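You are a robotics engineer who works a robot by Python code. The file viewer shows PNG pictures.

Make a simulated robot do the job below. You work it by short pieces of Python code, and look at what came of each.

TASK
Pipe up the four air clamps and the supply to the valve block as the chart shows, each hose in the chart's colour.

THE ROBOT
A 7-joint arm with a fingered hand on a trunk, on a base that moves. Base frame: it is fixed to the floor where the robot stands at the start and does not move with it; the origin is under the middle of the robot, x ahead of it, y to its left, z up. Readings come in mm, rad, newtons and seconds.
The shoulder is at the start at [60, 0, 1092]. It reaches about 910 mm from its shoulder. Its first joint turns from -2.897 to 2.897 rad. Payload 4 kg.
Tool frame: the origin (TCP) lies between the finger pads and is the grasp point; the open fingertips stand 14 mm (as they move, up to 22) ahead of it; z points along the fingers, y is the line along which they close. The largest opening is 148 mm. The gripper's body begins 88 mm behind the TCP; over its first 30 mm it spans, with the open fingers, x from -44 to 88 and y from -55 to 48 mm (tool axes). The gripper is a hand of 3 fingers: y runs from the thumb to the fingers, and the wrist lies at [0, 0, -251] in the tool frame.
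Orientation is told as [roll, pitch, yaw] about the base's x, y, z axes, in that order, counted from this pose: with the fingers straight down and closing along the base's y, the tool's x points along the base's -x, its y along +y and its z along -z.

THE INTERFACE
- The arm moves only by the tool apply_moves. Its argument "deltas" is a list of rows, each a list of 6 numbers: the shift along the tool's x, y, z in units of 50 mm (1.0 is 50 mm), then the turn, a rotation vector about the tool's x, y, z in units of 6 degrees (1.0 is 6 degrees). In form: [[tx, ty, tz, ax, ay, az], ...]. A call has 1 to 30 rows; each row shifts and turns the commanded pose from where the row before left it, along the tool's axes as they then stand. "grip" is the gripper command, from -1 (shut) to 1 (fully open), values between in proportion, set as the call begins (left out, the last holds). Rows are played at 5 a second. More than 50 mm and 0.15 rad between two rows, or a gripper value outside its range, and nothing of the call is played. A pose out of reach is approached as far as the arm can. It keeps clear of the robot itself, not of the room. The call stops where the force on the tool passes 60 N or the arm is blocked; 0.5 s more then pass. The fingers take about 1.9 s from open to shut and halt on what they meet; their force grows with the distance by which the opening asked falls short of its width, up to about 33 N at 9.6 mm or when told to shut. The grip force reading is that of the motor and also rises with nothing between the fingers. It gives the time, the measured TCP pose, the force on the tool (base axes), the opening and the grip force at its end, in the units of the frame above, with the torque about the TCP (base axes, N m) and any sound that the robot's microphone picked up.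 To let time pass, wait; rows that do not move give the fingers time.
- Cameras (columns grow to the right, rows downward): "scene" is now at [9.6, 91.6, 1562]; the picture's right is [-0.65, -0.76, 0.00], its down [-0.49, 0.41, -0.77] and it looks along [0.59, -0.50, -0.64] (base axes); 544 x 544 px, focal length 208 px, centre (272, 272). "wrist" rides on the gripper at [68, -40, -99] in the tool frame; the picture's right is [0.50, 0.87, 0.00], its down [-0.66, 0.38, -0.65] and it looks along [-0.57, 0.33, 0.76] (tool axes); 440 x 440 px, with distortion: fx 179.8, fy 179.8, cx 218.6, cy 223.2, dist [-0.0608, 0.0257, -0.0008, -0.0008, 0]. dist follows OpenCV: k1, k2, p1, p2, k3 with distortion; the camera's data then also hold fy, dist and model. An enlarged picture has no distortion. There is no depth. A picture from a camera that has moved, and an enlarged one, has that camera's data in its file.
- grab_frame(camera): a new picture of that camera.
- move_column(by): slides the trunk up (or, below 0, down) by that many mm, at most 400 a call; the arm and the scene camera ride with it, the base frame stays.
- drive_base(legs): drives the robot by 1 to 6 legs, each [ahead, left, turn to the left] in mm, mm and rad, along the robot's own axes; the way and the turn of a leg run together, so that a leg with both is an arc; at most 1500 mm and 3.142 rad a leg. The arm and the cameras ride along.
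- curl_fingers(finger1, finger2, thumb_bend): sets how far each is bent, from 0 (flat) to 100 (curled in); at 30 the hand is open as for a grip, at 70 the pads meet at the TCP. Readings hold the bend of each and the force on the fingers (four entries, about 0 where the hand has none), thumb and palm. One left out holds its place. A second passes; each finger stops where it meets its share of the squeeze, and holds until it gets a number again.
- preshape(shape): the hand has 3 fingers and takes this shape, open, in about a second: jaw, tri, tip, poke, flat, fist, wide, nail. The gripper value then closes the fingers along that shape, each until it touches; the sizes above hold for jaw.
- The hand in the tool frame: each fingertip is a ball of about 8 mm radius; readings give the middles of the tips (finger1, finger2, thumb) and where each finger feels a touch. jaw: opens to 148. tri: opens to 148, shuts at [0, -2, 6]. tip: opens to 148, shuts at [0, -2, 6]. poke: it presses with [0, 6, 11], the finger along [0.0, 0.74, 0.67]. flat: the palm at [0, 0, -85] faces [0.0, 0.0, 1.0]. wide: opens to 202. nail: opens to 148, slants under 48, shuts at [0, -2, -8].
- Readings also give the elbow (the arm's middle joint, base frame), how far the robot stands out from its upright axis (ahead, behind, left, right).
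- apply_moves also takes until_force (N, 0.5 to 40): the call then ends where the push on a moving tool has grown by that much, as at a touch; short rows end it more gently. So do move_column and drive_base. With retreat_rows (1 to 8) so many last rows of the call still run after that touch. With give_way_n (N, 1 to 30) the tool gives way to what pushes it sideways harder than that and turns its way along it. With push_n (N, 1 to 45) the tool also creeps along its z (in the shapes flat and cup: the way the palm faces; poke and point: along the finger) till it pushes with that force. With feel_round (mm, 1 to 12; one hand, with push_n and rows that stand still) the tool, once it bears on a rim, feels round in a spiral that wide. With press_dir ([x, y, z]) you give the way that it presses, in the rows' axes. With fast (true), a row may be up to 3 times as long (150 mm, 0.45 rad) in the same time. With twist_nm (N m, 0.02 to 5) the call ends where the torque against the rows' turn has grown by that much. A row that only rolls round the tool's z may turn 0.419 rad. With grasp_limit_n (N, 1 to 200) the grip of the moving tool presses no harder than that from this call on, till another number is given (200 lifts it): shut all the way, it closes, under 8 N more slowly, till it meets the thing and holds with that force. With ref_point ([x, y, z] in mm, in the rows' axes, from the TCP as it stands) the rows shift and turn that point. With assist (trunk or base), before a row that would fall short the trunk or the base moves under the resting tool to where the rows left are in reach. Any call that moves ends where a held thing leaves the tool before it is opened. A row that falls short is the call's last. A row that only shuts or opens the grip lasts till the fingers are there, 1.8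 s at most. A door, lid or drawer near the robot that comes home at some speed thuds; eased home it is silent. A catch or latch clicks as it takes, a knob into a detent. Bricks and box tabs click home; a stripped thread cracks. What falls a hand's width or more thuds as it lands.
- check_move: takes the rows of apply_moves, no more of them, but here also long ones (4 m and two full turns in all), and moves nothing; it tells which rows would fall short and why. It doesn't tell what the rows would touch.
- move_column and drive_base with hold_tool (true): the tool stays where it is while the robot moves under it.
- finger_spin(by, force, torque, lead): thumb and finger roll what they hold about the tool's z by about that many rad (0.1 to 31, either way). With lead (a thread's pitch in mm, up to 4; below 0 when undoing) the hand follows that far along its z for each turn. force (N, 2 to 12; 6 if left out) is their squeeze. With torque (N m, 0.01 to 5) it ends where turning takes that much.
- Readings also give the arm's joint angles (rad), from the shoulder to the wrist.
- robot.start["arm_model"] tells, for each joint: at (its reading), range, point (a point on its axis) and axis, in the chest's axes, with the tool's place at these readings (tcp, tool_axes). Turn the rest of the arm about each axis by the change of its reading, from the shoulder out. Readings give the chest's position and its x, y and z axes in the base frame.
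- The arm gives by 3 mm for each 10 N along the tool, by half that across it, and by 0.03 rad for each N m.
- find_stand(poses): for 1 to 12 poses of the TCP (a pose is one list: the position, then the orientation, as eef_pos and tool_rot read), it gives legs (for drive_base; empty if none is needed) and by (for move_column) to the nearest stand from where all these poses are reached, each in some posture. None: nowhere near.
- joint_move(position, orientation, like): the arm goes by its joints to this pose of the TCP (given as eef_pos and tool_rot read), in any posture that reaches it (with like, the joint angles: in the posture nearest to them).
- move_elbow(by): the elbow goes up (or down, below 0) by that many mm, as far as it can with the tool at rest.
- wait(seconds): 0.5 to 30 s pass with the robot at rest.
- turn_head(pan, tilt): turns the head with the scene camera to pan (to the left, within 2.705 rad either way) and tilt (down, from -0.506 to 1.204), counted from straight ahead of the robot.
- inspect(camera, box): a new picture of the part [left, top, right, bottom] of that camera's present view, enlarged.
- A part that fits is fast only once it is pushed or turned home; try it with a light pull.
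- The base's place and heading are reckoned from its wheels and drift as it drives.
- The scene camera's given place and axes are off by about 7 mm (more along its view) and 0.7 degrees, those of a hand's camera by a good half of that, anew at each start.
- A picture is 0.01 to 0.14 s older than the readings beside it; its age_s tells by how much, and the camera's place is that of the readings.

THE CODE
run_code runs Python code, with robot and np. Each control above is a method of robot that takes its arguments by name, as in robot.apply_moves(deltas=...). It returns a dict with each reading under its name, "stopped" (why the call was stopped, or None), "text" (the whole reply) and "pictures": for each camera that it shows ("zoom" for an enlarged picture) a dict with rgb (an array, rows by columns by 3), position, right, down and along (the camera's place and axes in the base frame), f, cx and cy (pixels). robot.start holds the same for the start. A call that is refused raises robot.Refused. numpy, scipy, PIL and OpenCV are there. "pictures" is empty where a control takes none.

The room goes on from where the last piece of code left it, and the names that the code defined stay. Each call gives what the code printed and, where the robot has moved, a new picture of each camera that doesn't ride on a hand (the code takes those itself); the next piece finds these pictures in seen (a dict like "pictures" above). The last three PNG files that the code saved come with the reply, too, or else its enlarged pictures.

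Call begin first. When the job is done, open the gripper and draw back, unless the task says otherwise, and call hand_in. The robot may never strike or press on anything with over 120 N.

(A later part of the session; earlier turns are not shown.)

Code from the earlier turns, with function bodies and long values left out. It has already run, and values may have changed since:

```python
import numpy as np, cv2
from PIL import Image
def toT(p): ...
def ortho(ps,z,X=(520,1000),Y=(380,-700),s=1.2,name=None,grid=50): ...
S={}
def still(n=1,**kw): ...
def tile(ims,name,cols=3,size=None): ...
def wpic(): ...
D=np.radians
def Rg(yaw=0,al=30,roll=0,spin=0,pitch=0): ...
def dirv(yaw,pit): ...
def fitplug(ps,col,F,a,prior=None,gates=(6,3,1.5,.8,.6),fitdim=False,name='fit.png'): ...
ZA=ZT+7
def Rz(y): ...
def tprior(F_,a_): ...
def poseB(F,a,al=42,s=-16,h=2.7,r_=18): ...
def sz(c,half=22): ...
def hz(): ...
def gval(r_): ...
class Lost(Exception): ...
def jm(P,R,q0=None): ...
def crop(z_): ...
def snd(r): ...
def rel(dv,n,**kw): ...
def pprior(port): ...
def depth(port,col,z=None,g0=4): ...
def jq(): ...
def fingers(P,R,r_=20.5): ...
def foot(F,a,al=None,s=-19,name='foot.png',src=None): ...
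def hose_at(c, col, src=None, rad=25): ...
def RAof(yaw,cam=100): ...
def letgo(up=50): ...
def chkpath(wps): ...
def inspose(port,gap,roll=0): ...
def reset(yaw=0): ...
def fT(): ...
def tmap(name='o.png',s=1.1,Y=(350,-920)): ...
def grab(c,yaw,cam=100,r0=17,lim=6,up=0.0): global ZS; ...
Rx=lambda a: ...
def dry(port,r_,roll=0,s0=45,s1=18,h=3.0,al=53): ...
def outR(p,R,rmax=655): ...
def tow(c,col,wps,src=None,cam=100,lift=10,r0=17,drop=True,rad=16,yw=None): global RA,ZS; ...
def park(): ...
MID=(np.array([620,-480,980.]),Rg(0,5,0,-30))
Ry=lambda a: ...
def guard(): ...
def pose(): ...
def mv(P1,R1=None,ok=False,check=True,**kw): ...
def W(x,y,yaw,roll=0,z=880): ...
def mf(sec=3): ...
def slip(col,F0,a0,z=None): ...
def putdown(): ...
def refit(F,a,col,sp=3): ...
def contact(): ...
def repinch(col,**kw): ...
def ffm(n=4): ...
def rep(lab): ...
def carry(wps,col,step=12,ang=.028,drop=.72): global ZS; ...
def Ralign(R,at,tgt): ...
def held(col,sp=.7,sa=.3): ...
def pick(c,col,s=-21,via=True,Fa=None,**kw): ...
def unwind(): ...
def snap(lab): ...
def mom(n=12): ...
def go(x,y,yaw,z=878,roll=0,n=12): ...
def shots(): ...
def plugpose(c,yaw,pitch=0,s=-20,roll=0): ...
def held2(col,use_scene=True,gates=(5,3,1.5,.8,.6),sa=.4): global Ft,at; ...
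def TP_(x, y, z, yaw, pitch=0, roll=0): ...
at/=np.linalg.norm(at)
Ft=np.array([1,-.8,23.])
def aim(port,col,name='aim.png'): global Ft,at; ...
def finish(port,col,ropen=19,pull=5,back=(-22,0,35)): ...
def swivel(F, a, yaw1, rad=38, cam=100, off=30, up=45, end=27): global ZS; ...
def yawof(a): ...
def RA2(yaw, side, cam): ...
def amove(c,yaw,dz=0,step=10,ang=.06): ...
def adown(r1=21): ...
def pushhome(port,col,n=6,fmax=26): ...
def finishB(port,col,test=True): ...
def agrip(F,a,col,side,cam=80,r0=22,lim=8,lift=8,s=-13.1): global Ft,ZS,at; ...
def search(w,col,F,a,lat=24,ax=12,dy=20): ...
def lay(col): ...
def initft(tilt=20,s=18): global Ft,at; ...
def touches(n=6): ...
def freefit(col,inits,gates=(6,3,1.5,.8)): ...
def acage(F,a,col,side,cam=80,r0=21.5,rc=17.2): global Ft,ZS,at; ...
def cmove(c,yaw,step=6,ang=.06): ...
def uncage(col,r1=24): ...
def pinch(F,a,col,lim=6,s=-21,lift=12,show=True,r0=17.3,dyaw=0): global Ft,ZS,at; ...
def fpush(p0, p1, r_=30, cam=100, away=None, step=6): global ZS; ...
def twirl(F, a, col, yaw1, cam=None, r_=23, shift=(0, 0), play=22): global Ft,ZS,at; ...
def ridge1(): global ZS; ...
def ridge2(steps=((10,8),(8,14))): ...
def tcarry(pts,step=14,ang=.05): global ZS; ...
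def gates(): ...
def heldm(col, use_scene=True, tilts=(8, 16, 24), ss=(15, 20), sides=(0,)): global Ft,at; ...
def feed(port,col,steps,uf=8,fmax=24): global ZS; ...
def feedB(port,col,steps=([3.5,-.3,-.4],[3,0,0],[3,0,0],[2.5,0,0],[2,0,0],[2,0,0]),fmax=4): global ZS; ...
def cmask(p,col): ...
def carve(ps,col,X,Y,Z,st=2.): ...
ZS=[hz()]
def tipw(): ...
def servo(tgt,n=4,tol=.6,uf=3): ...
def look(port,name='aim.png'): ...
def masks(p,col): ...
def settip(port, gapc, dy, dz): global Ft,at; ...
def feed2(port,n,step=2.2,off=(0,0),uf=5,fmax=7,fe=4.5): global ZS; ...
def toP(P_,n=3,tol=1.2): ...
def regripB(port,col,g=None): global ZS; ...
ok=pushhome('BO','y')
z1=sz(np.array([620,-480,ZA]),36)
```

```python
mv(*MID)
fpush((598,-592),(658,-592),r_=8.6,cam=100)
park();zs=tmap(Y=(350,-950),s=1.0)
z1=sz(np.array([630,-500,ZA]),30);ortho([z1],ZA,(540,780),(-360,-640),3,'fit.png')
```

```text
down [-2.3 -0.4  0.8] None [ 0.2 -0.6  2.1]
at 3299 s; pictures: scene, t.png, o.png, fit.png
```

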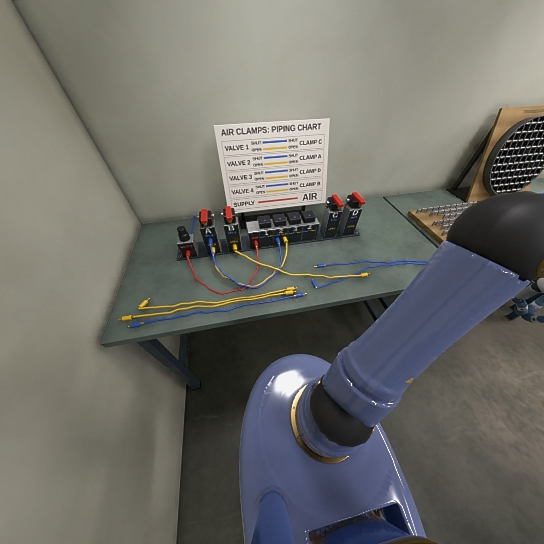

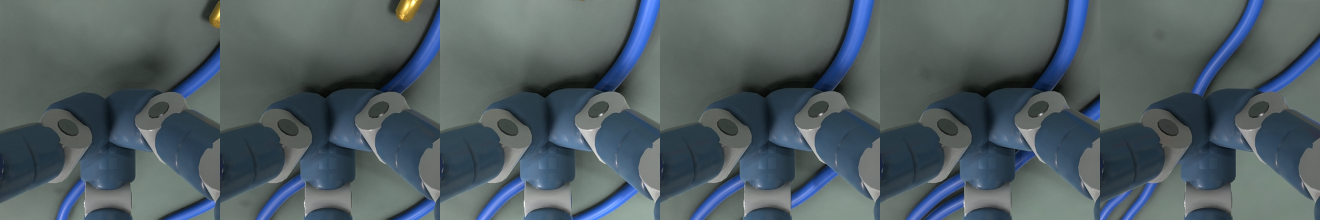

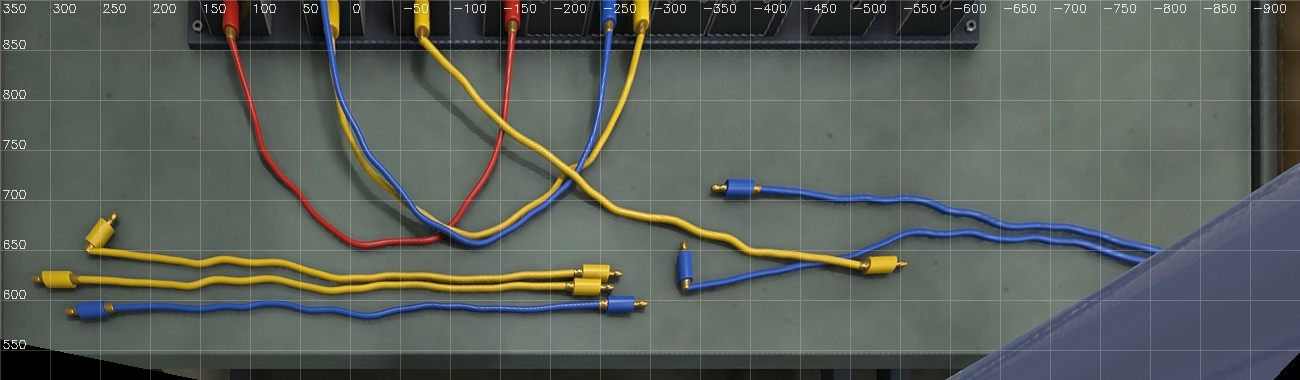

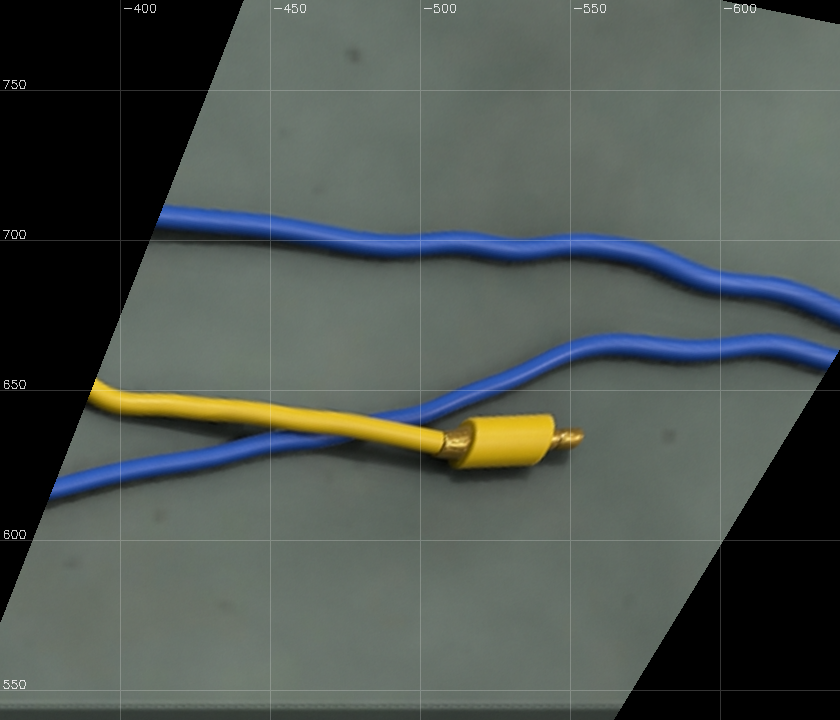

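```python
mv(*MID)
fpush((683,-374),(651,-374),r_=8.6,cam=100)
park();zs=tmap(Y=(350,-950),s=1.0)
z1=sz(np.array([630,-470,ZA]),32);ortho([z1],ZA,(540,780),(-320,-640),3,'fit.png')
```

```text
down [ 2.  -0.6  0.2] None [-0.4 -0.1  1.1]
at 3316 s; pictures: scene, t.png, o.png, fit.png
```

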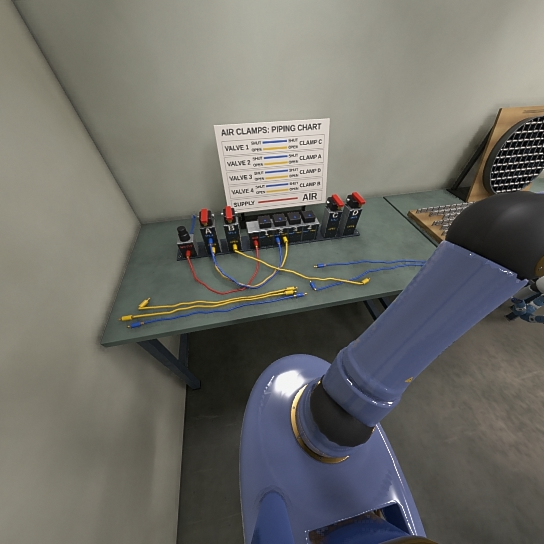

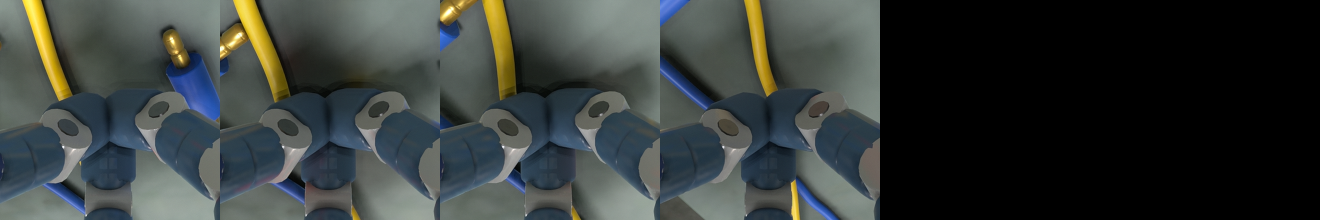

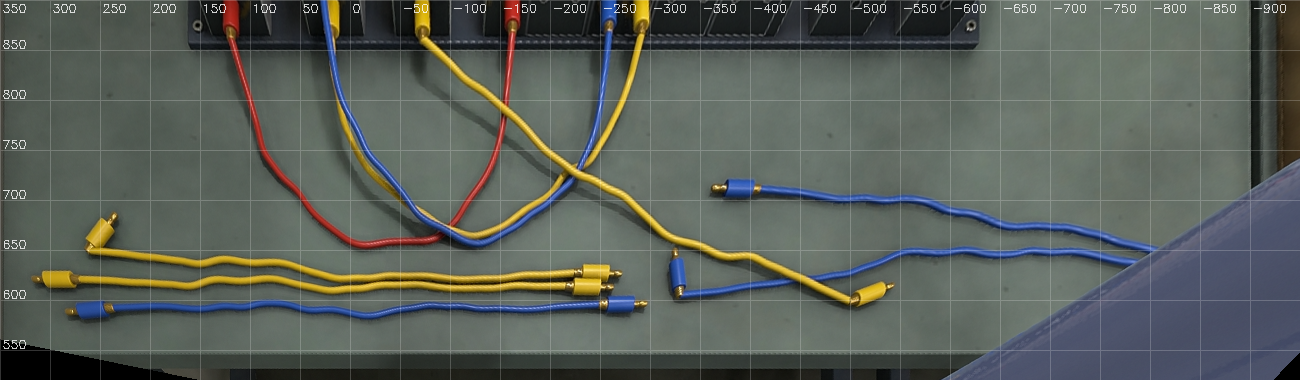

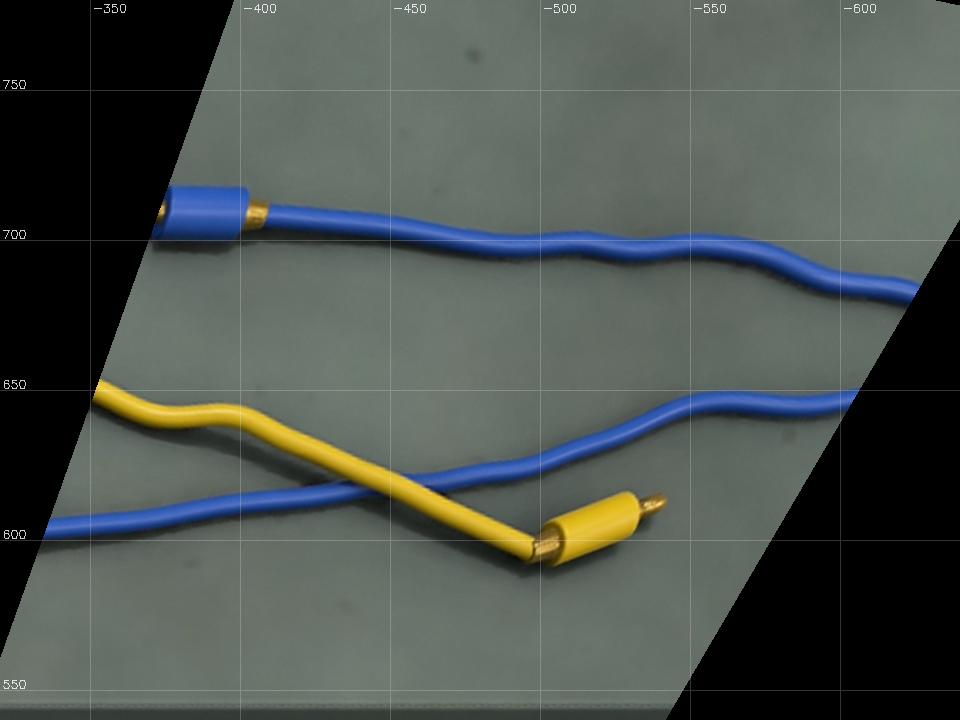

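```python
F,a,inf=fitplug([sz(np.array([605,-520,ZA]),22)],'y',np.array([609,-529,ZA]),dirv(D(-68),0),prior=tprior,gates=(4,2,1,.7),name='fit.png');F=F+[1.2,0,0];print(F.round(1),yawof(a),inf['n'],inf['rms'])
AL=50
o=foot(F,a,s=-21)
P_,R_=poseB(F,a,AL,s=-21,h=2,r_=17.3)
print(chkpath([MID,(P_+[0,0,75],R_),(P_,R_),W(650,-520,-55,z=880),W(710,-490,-35,z=880),W(765,-440,-15,z=880),W(805,-398,0,z=883)]))
```

```text
[ 609.5 -528.1  846.7] -69.10111381169462 [154] 0.141
every row is in reach
at 3316 s; pictures: scene, fit.png, foot.png
```

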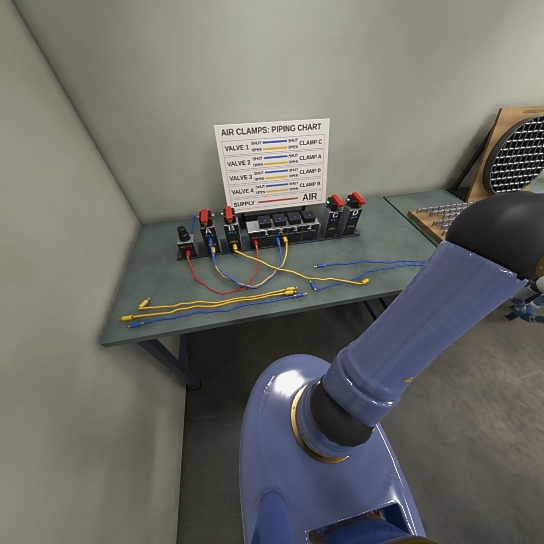

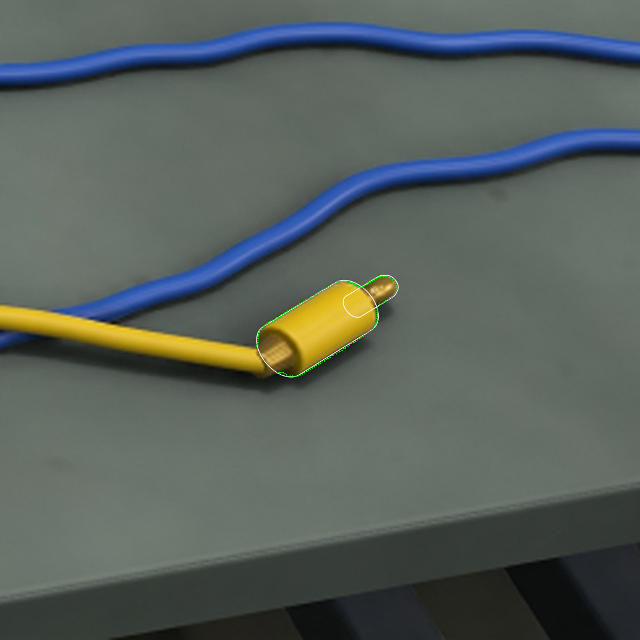

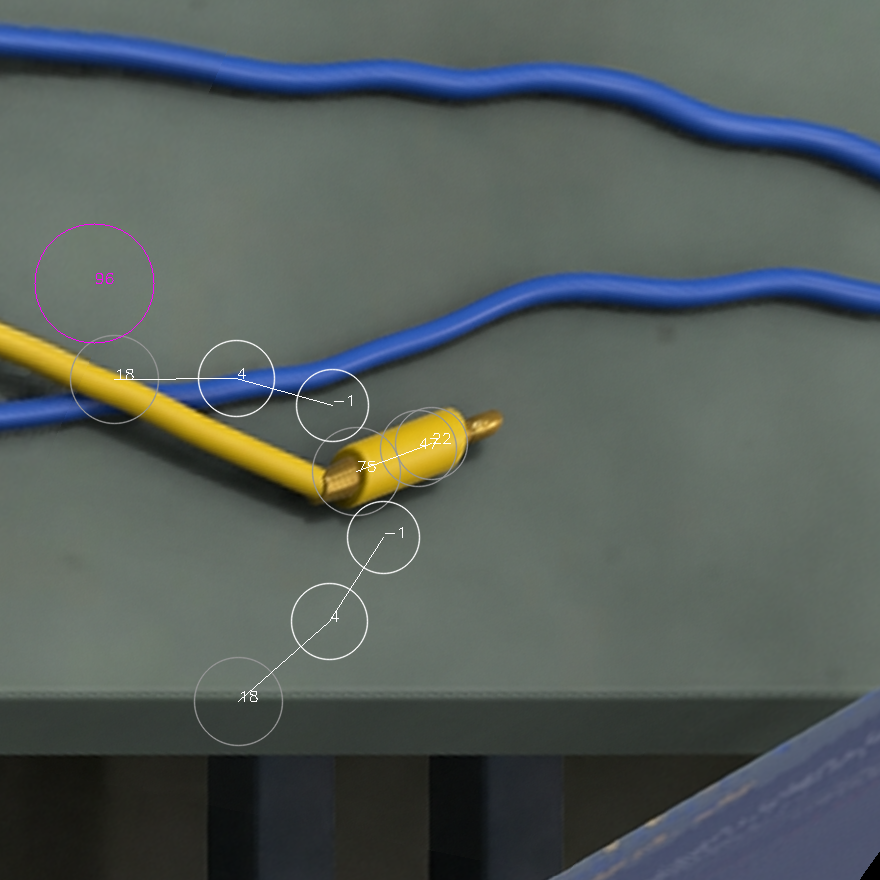

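```python
still(1,grip=gval(20.5),grasp_limit_n=200);mv(*MID)
RA=RA2(yawof(a),1,50);print('camera dir',yawof(RA@np.array([68,-40,0.])))
print(chkpath([(np.array([605,-516,925.]),RA),(np.array([605,-516,855.]),RA),(np.array([772,-448,880.]),Rz(D(57))@RA),(np.array([772,-448,855.]),Rz(D(57))@RA)]))
agrip(F,a,'y',1,50,r0=20.5,lift=8)
```

```text
camera dir 81.36443110776526
every row is in reach
refit [-1.7 -0.4  0. ] [ 0.353 -0.936 -0.002] [176] 0.099
down [1.8 0.1 0.4] [[16.2, 9.8, 15.1], [-18.2, 6.1, 13.6], None] [ 0.  -0.5  0.9]
bend [65.0, 67.0, 65.0] ff [5.7, 1.7, 0.0, 0.0, 2.9, 0.0] gf 3.8 tips [[14.8, 8.8, 5.2], [-13.0, 7.4, 4.7], [0.4, -15.9, 6.9]] touch [[10.8, 6.6, 9.8], [-7.2, 10.3, 6.8], [2.3, -9.7, 7.0]]
[ 1.9 -0.1  0.4]
bend [65.0, 67.0, 65.0] ff [6.8, 2.6, 0.1, 0.0, 5.3, 0.0] gf 5.8 tips [[15.0, 8.4, 6.3], [-12.6, 6.7, 5.3], [0.4, -15.9, 6.9]] touch [[10.4, 5.8, 7.3], [-7.4, 10.0, 5.3], [2.7, -9.5, 6.8]]
at 3330 s; pictures: scene, t.png
```

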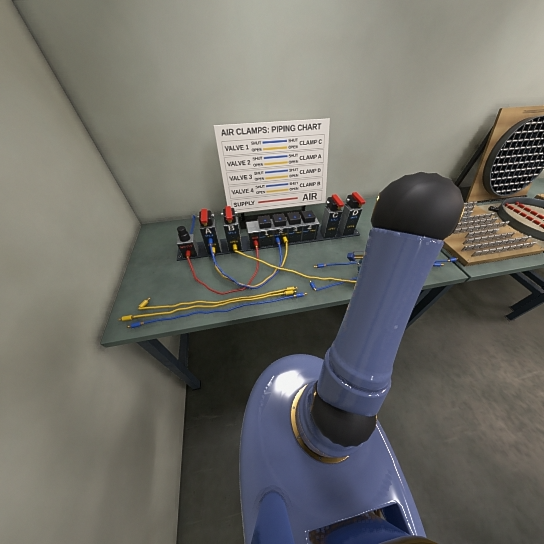

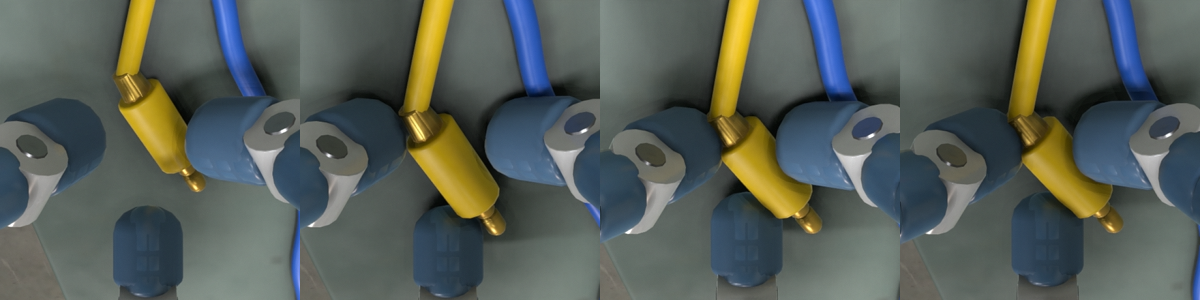

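```python
ZS=[hz()]
try:
    for c,yw,dz in (((612,-514),-66,22),((665,-510),-52,0),((722,-484),-34,0),((772,-447),-12,0)):
        amove(c,yw,dz,step=8);ZS.append(hz())
        if sum(x>.5 for x in S['finger forces'])<2: raise Lost('grip')
finally: tile([z_['rgb'] for z_ in ZS],'t.png',5,270)
Image.fromarray(wpic()['rgb']).resize((660,660)).save('o.png')
```

```text
(612, -514) -66 15 [-0.0, -0.0, -0.2] [6.5, 2.3, 0.1, 0.1, 5.1, 0.1]
(665, -510) -52 5 [-0.1, -0.1, -0.2] [6.7, 2.1, 0.1, 0.0, 5.7, 0.0]
(722, -484) -34 15 [0.1, -0.1, 0.1] [5.4, 2.2, 0.0, 0.1, 3.8, 0.0]
(772, -447) -12 12 [-0.2, 0.3, 0.0] [5.1, 2.3, 0.0, 0.1, 3.8, 0.0]
at 3344 s; pictures: scene, t.png, o.png
```

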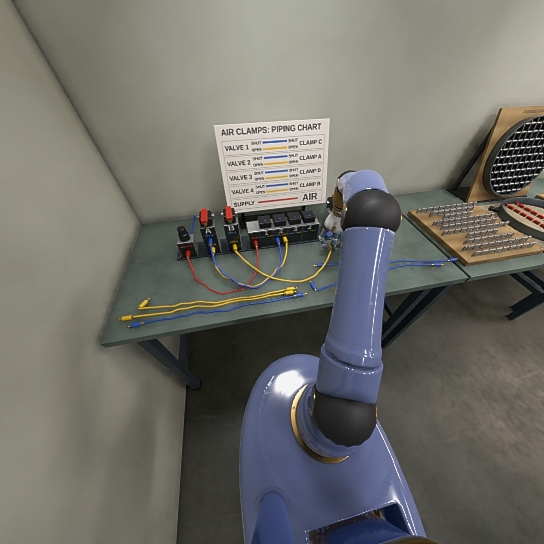

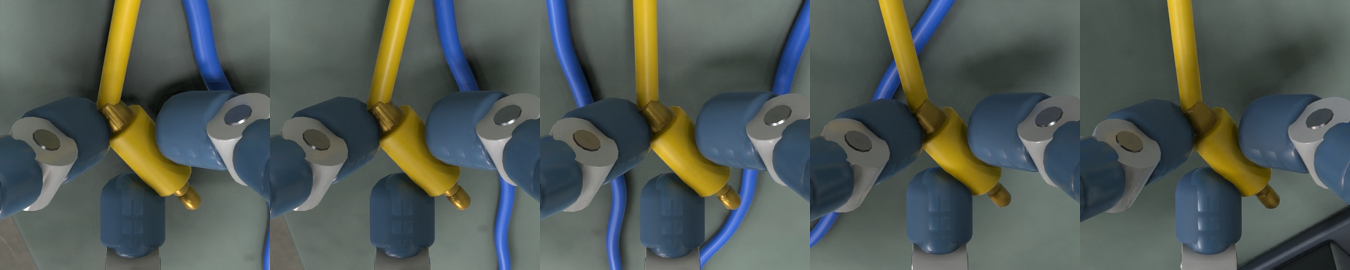

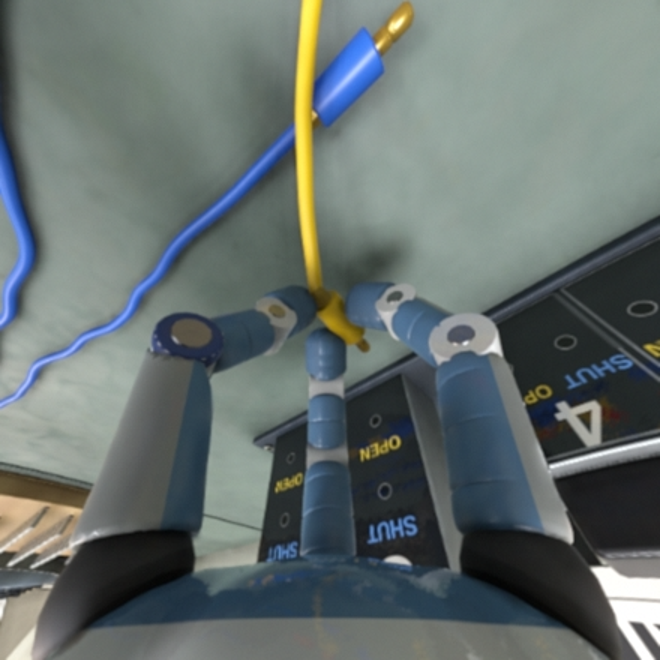

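```python
amove((773,-443),-2,0,step=6)
F,a=lay('y');Image.fromarray(wpic()['rgb']).resize((660,660)).save('o.png')
```

```text
(773, -443) -2 5 [-0.1, -0.1, 0.1] [5.2, 2.3, 0.0, 0.1, 3.8, 0.0]
search [ 785.  -449.7  846.7] 13.0 [64] 0.224
at 3353 s; pictures: scene, fit.png, o.png
```

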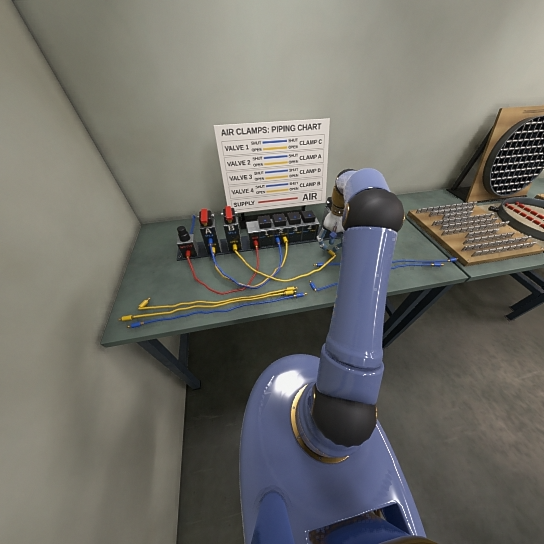

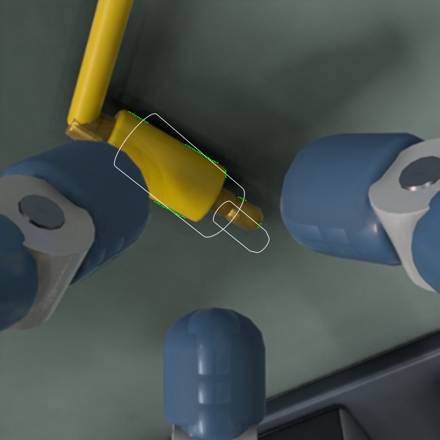

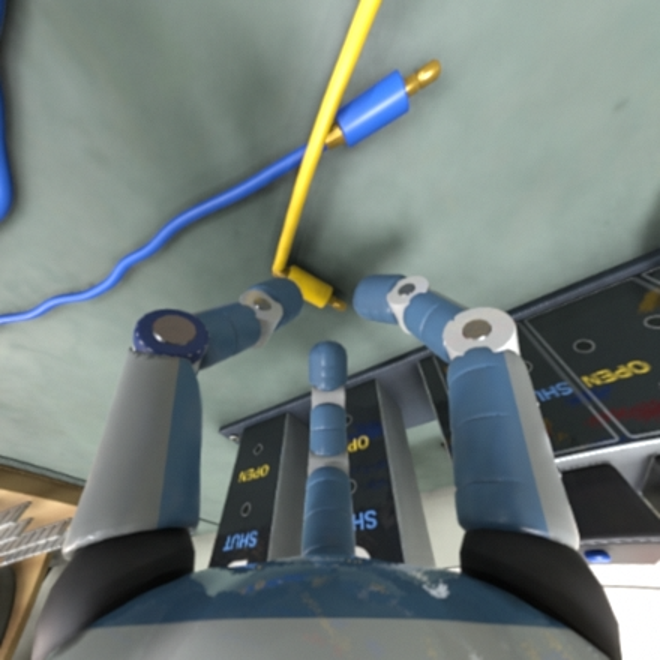

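```python
w=hz();F,a,im=search(w,'y',F-5*a,Rz(D(5))@a,lat=6,ax=6,dy=10);Image.fromarray(im).resize((440,440)).save('fit.png')
P,R=pose();mv([P[0]-40,P[1]-130,960])
F2,a2,inf=fitplug([sz(F,22)],'y',F,a,prior=tprior,gates=(4,2,1,.7),name='t.png');print(F2.round(1),yawof(a2),inf['n'],inf['rms'])
AL=47;o=foot(F,a,s=-21)
```

```text
search [ 779.5 -449.7  846.7] 23.8 [182] 0.111
[ 779.2 -449.5  846.7] 24.346890037708338 [136] 0.123
at 3355 s; pictures: scene, fit.png, t.png, foot.png
```

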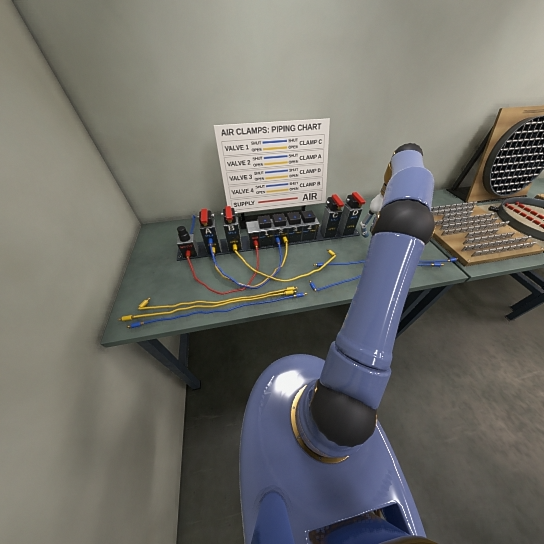

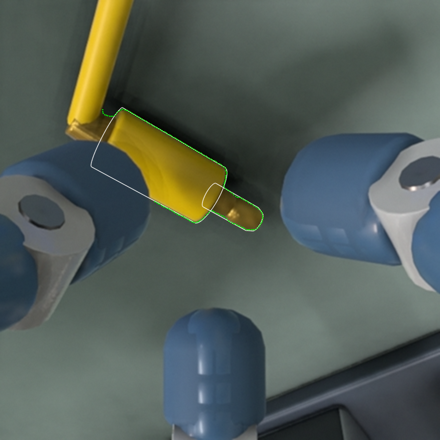

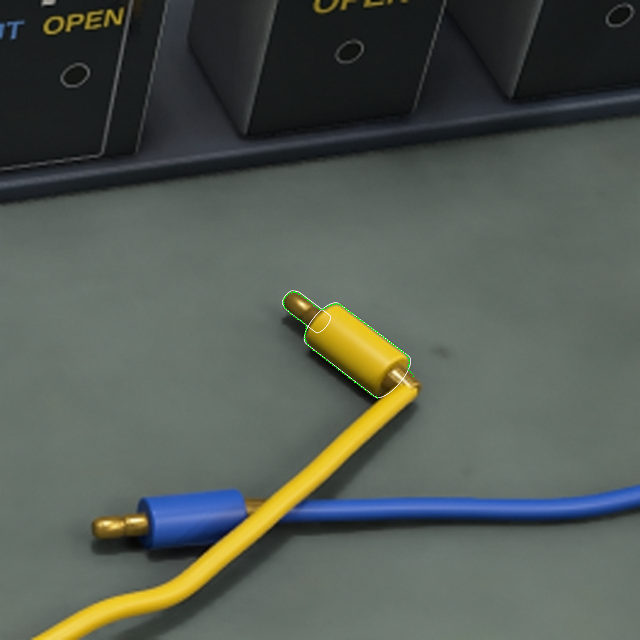

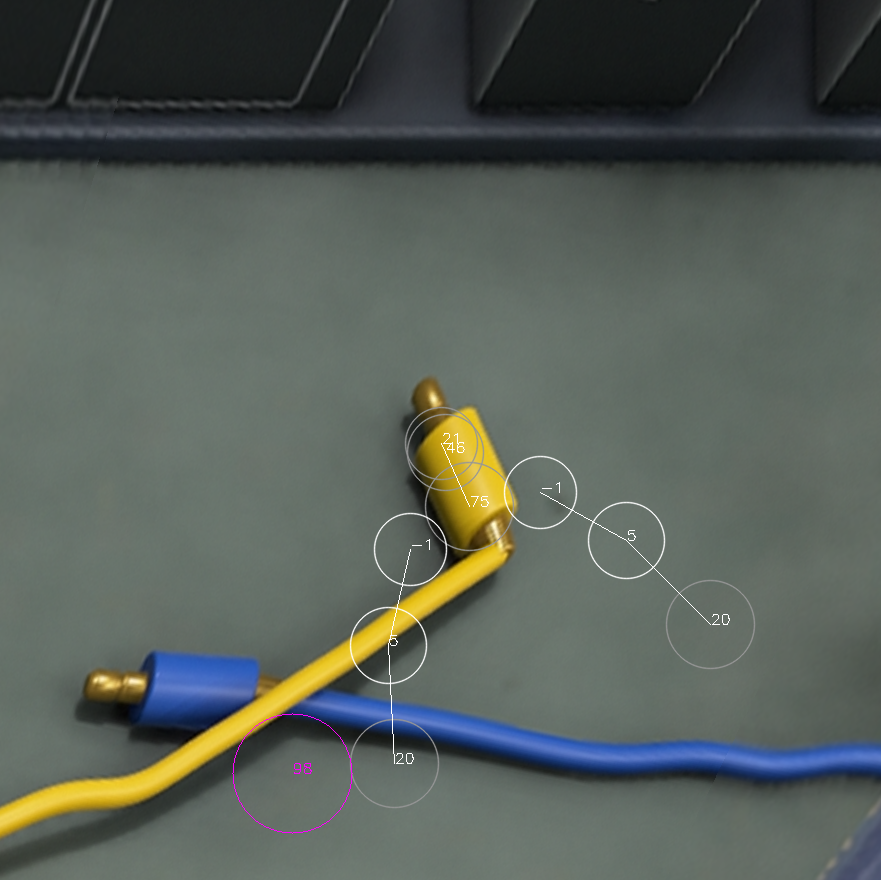

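```python
F,a=twirl(F,a,'y',-14,cam=110);Image.fromarray(wpic()['rgb']).resize((660,660)).save('o.png')
```

```text
refit [-0.9  0.1 -0. ] [ 0.915  0.404 -0.001] [175] 0.072
down [-0.5 -0.4  4.6] [0.3 0.8 1.6]
Traceback (most recent call last):
  File "code332", line 1, in <module>
    F,a=twirl(F,a,'y',-14,cam=110);Image.fromarray(wpic()['rgb']).resize((660,660)).save('o.png')
        ~~~~~^^^^^^^^^^^^^^^^^^^^^
  File "code243", line 14, in twirl
    if not r['stopped'] or dz[2]>3.2: raise Lost('no table touch %s'%dz)
                                      ^^^^^^^^^^^^^^^^^^^^^^^^^^^^^^^^^^
Lost: no table touch [-0.5 -0.4  4.6]
at 3361 s; pictures: scene, 5652_zoom.png
```

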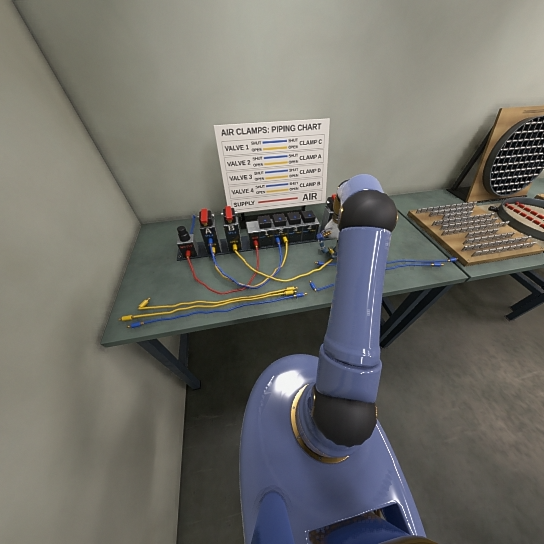

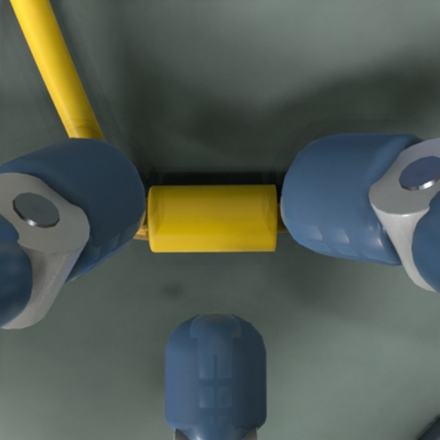

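```python
rel([0,0,35],5);still(1)
F,a,im=search(hz(),'y',F,a,lat=8,ax=6,dy=10)
swivel(F,a,-14,cam=100)
P,R=pose();mv([P[0]-50,P[1]-130,960])
z1=sz(F,25);ortho([z1],ZA,(670,850),(-350,-540),3.5,'o.png')
```

```text
search [ 773.1 -450.8  846.7] 29.3 [201] 0.083
STOP stopped in row 9: the force on the tool changed by as much as was asked; the commanded pose now lies on the row's line, as far along as the tool got
down 17.0 True
at 3382 s; pictures: scene, t.png, o.png
```

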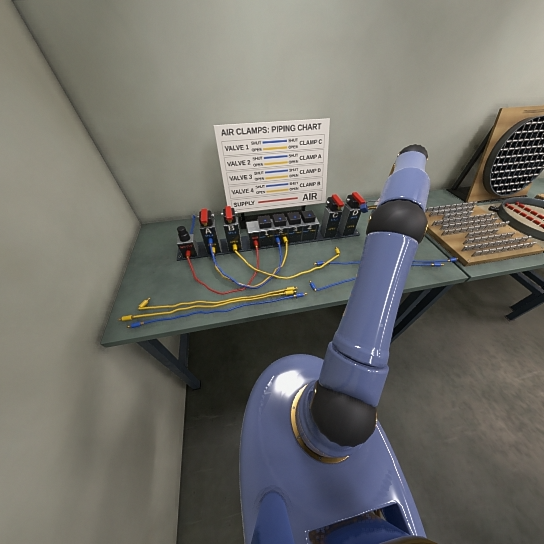

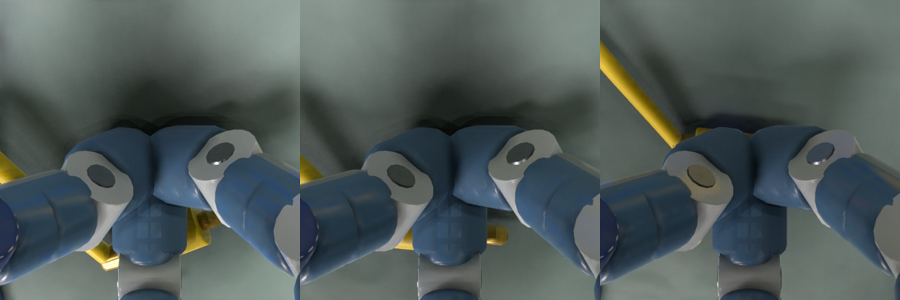

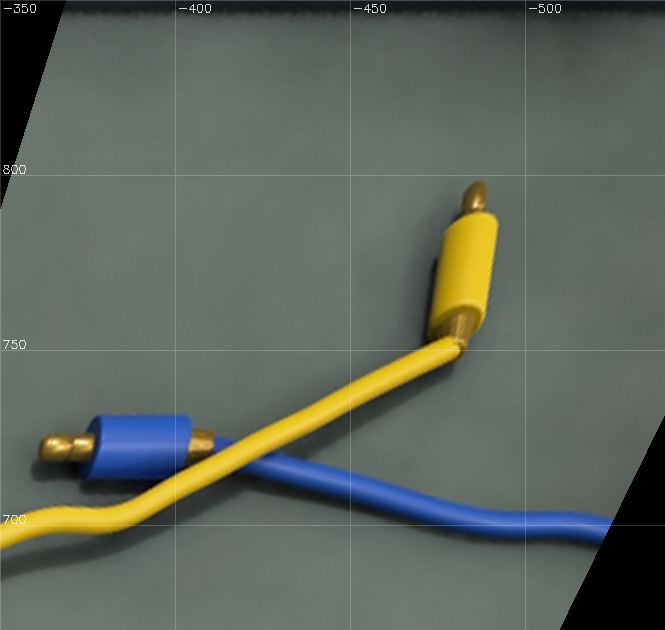

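```python
F,a,inf=fitplug([sz(np.array([775,-483,ZA]),22)],'y',np.array([785,-484,ZA]),dirv(D(-9),0),prior=tprior,gates=(4,2,1,.7),name=None);F=F+[.8,0,0];print(F.round(1),yawof(a),inf['n'],inf['rms'])
AL=47;o=foot(F,a,s=-21)
mv([700,-520,960],Rg(-9,25,0,-30))
pick(None,'y',via=False,Fa=(F,a),lift=12,lim=6);print(toT(S['elbow']).round(0))
```

```text
[ 784.1 -484.1  846.7] -8.525496318302203 [126] 0.119
refit [ 0.3 -0.2 -0. ] [ 0.988 -0.152 -0.002] [167] 0.136
down [-1.   0.7  1.6] eased 0 [-1.   0.7  1.6] [0.1, 0.2, 0.1, 0.0, 0.8, 0.1]
closed [0.0, 2.4, 0.1, 0.0, 2.2, 0.0] [[-10.5, 0.7, 17.6], [-19.7, -12.2, 5.2], [-21.7, 13.2, 4.3]] [ 0.5 -0.1  0.3]
held [0.1, 3.0, 0.1, 0.0, 2.9, 0.0] [70.0, 67.0, 66.0] [None, [-9.9, 0.2, 7.2], [-4.5, -10.8, 7.0]]
[ 3.4  3.  24.4] [0.594 0.343 0.728] [0.852, 0.469, 0.302, 2.042, 1.944, 0.237, -1.293]
[ 380. -360. 1279.]
at 3396 s; pictures: scene, foot.png, t.png
```

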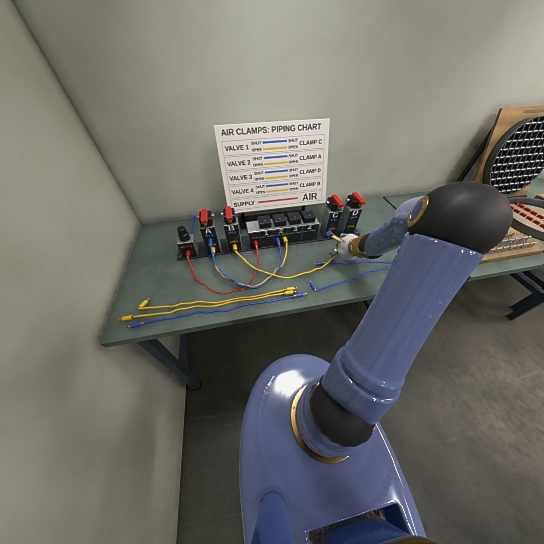

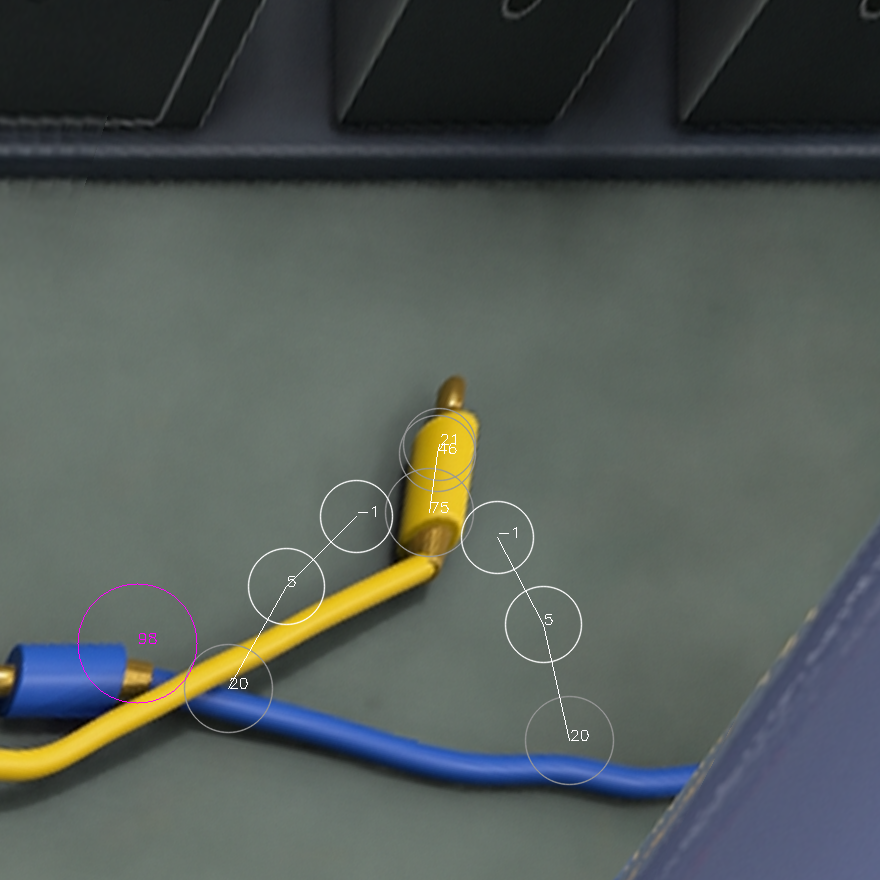

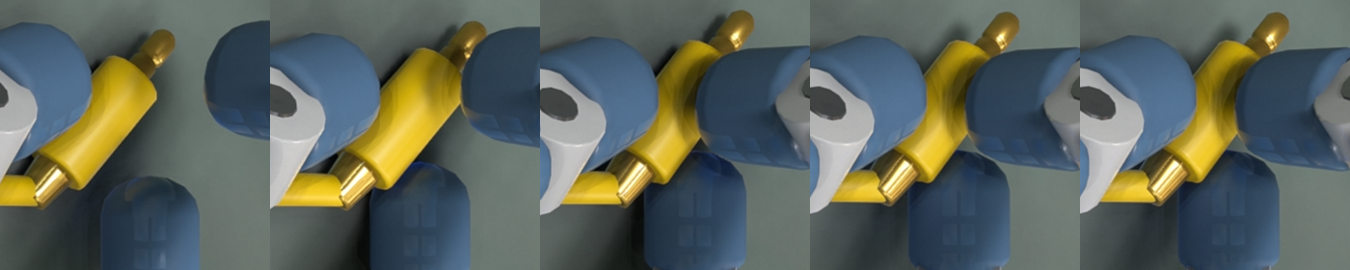

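```python
P,R=pose();c=P+R@(Ft-20*at)
mv(*plugpose((c[0],c[1]+3,c[2]-3),-24),step=5,ang=.04);print(S['finger forces'])
Fg=pose()[0]+pose()[1]@Ft;Fg[2]=ZA
putdown();still(1)
F,a,im=search(hz(),'y',Fg,dirv(D(-24),0),lat=14,ax=9,dy=20);Image.fromarray(im).resize((440,440)).save('fit.png');Image.fromarray(wpic()['rgb']).resize((660,660)).save('o.png')
```

```text
[0.0, 3.0, 0.1, 0.0, 2.8, 0.1]
STOP stopped in row 6: the force on the tool changed by as much as was asked; the commanded pose now lies on the row's line, as far along as the tool got
search [ 780.4 -486.   846.7] -10.3 [194] 0.124
at 3404 s; pictures: scene, fit.png, o.png
```

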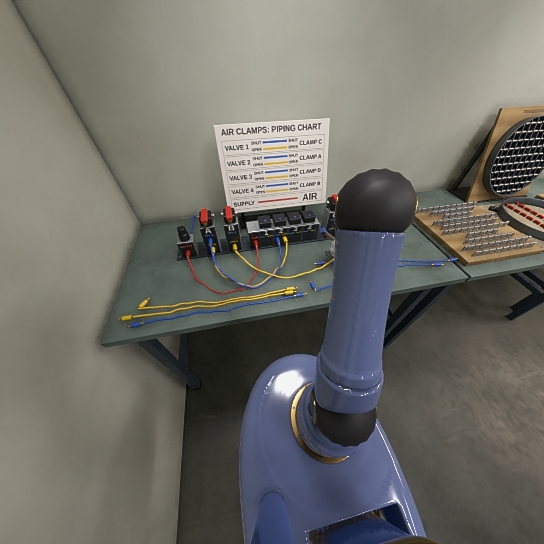

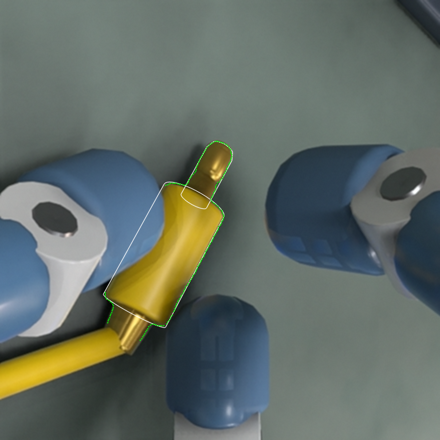

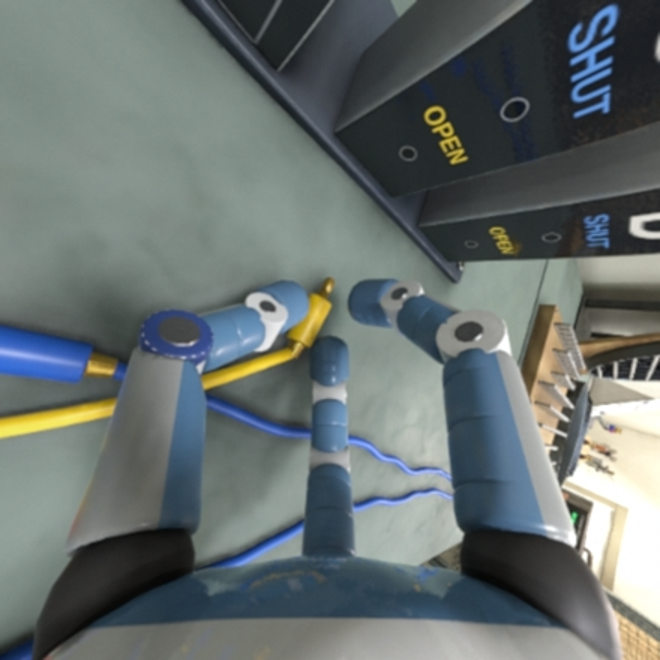

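```python
pinch(F,a,'y',lim=6,s=-21,lift=12,dyaw=-4,repress=True);print(S['fingertips'])
```

```text
refit [-0.4  0.   0. ] [ 0.985 -0.17  -0.003] [173] 0.12
down [-0.2 -1.3  2. ] eased 0 [-0.2 -1.3  2. ] [0.0, 0.0, 0.0, 0.0, 0.6, 0.0]
closed [0.0, 1.8, 0.1, 0.0, 1.8, 0.0] [[-8.2, -2.0, 20.9], [-20.8, -13.5, 5.3], [-20.0, 12.8, 5.3]] [1.2 0.1 0.6]
held [0.2, 4.6, 0.1, 0.0, 4.5, 0.0] [72.0, 67.0, 66.0] [None, [-10.6, 1.5, 5.4], [-3.6, -10.5, 6.6]]
[[6.3, 4.0, 2.6], [-12.3, 7.1, 5.2], [0.5, -15.0, 5.7]]
at 3415 s; pictures: scene, t.png
```

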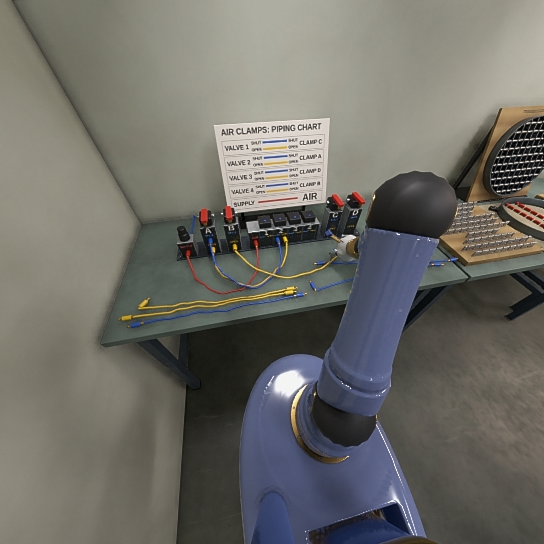

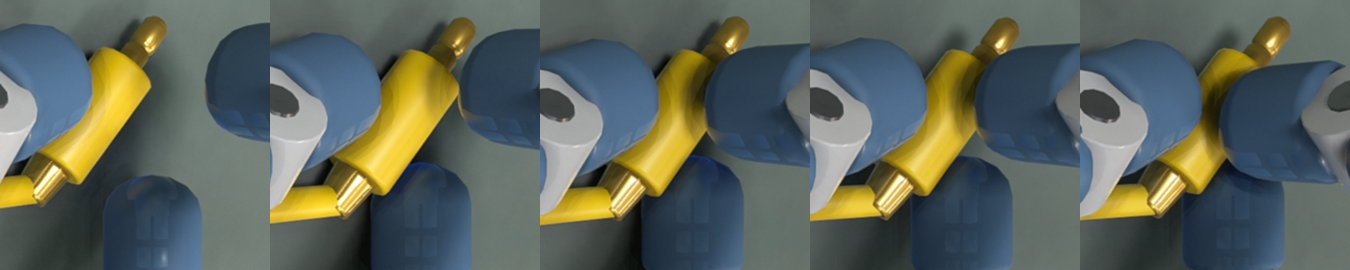

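```python
carry([plugpose((768,-465,872),-10),plugpose((790,-422,883),-3),plugpose((814,-398,884),0)],'y',step=7,ang=.03,drop=.6)
print(S['touch'])
tip,f=aim('4O','y','o.png');look('4O')
```

```text
[ 770. -465.  883.] 4.85 0.4 [72.0, 67.0, 66.0] [0.443, 0.412, -0.115, 2.077, 2.002, 0.332, -1.197]
[ 790. -422.  895.] 5.65 0.1 [72.0, 67.0, 65.0] [0.44, 0.398, -0.04, 2.04, 1.784, 0.321, -1.04]
[ 813. -398.  894.] 5.7 0.0 [72.0, 67.0, 65.0] [0.41, 0.435, -0.009, 1.981, 1.705, 0.305, -0.958]
[None, [-10.0, 1.5, 6.0], [-2.8, -9.7, 5.4]]
contacts s [-20.4 -20.1] Ft [ 4.5  1.7 21.9] axis [0.993 0.026 0.111] tilt to z 43.4 [114] 0.095
tip-port [-11.3   1.4  -0.1] axis [1.    0.028 0.   ] ring (array([ 0. ,  0.3, -0.3]), 0.93)
tip-port [-11.3   1.1  -1. ] [0.2 0.8 0.7] [0.0, 5.8, 0.1, 0.1, 5.6, 0.1]
at 3422 s; pictures: scene, t.png, o.png, aim.png
```

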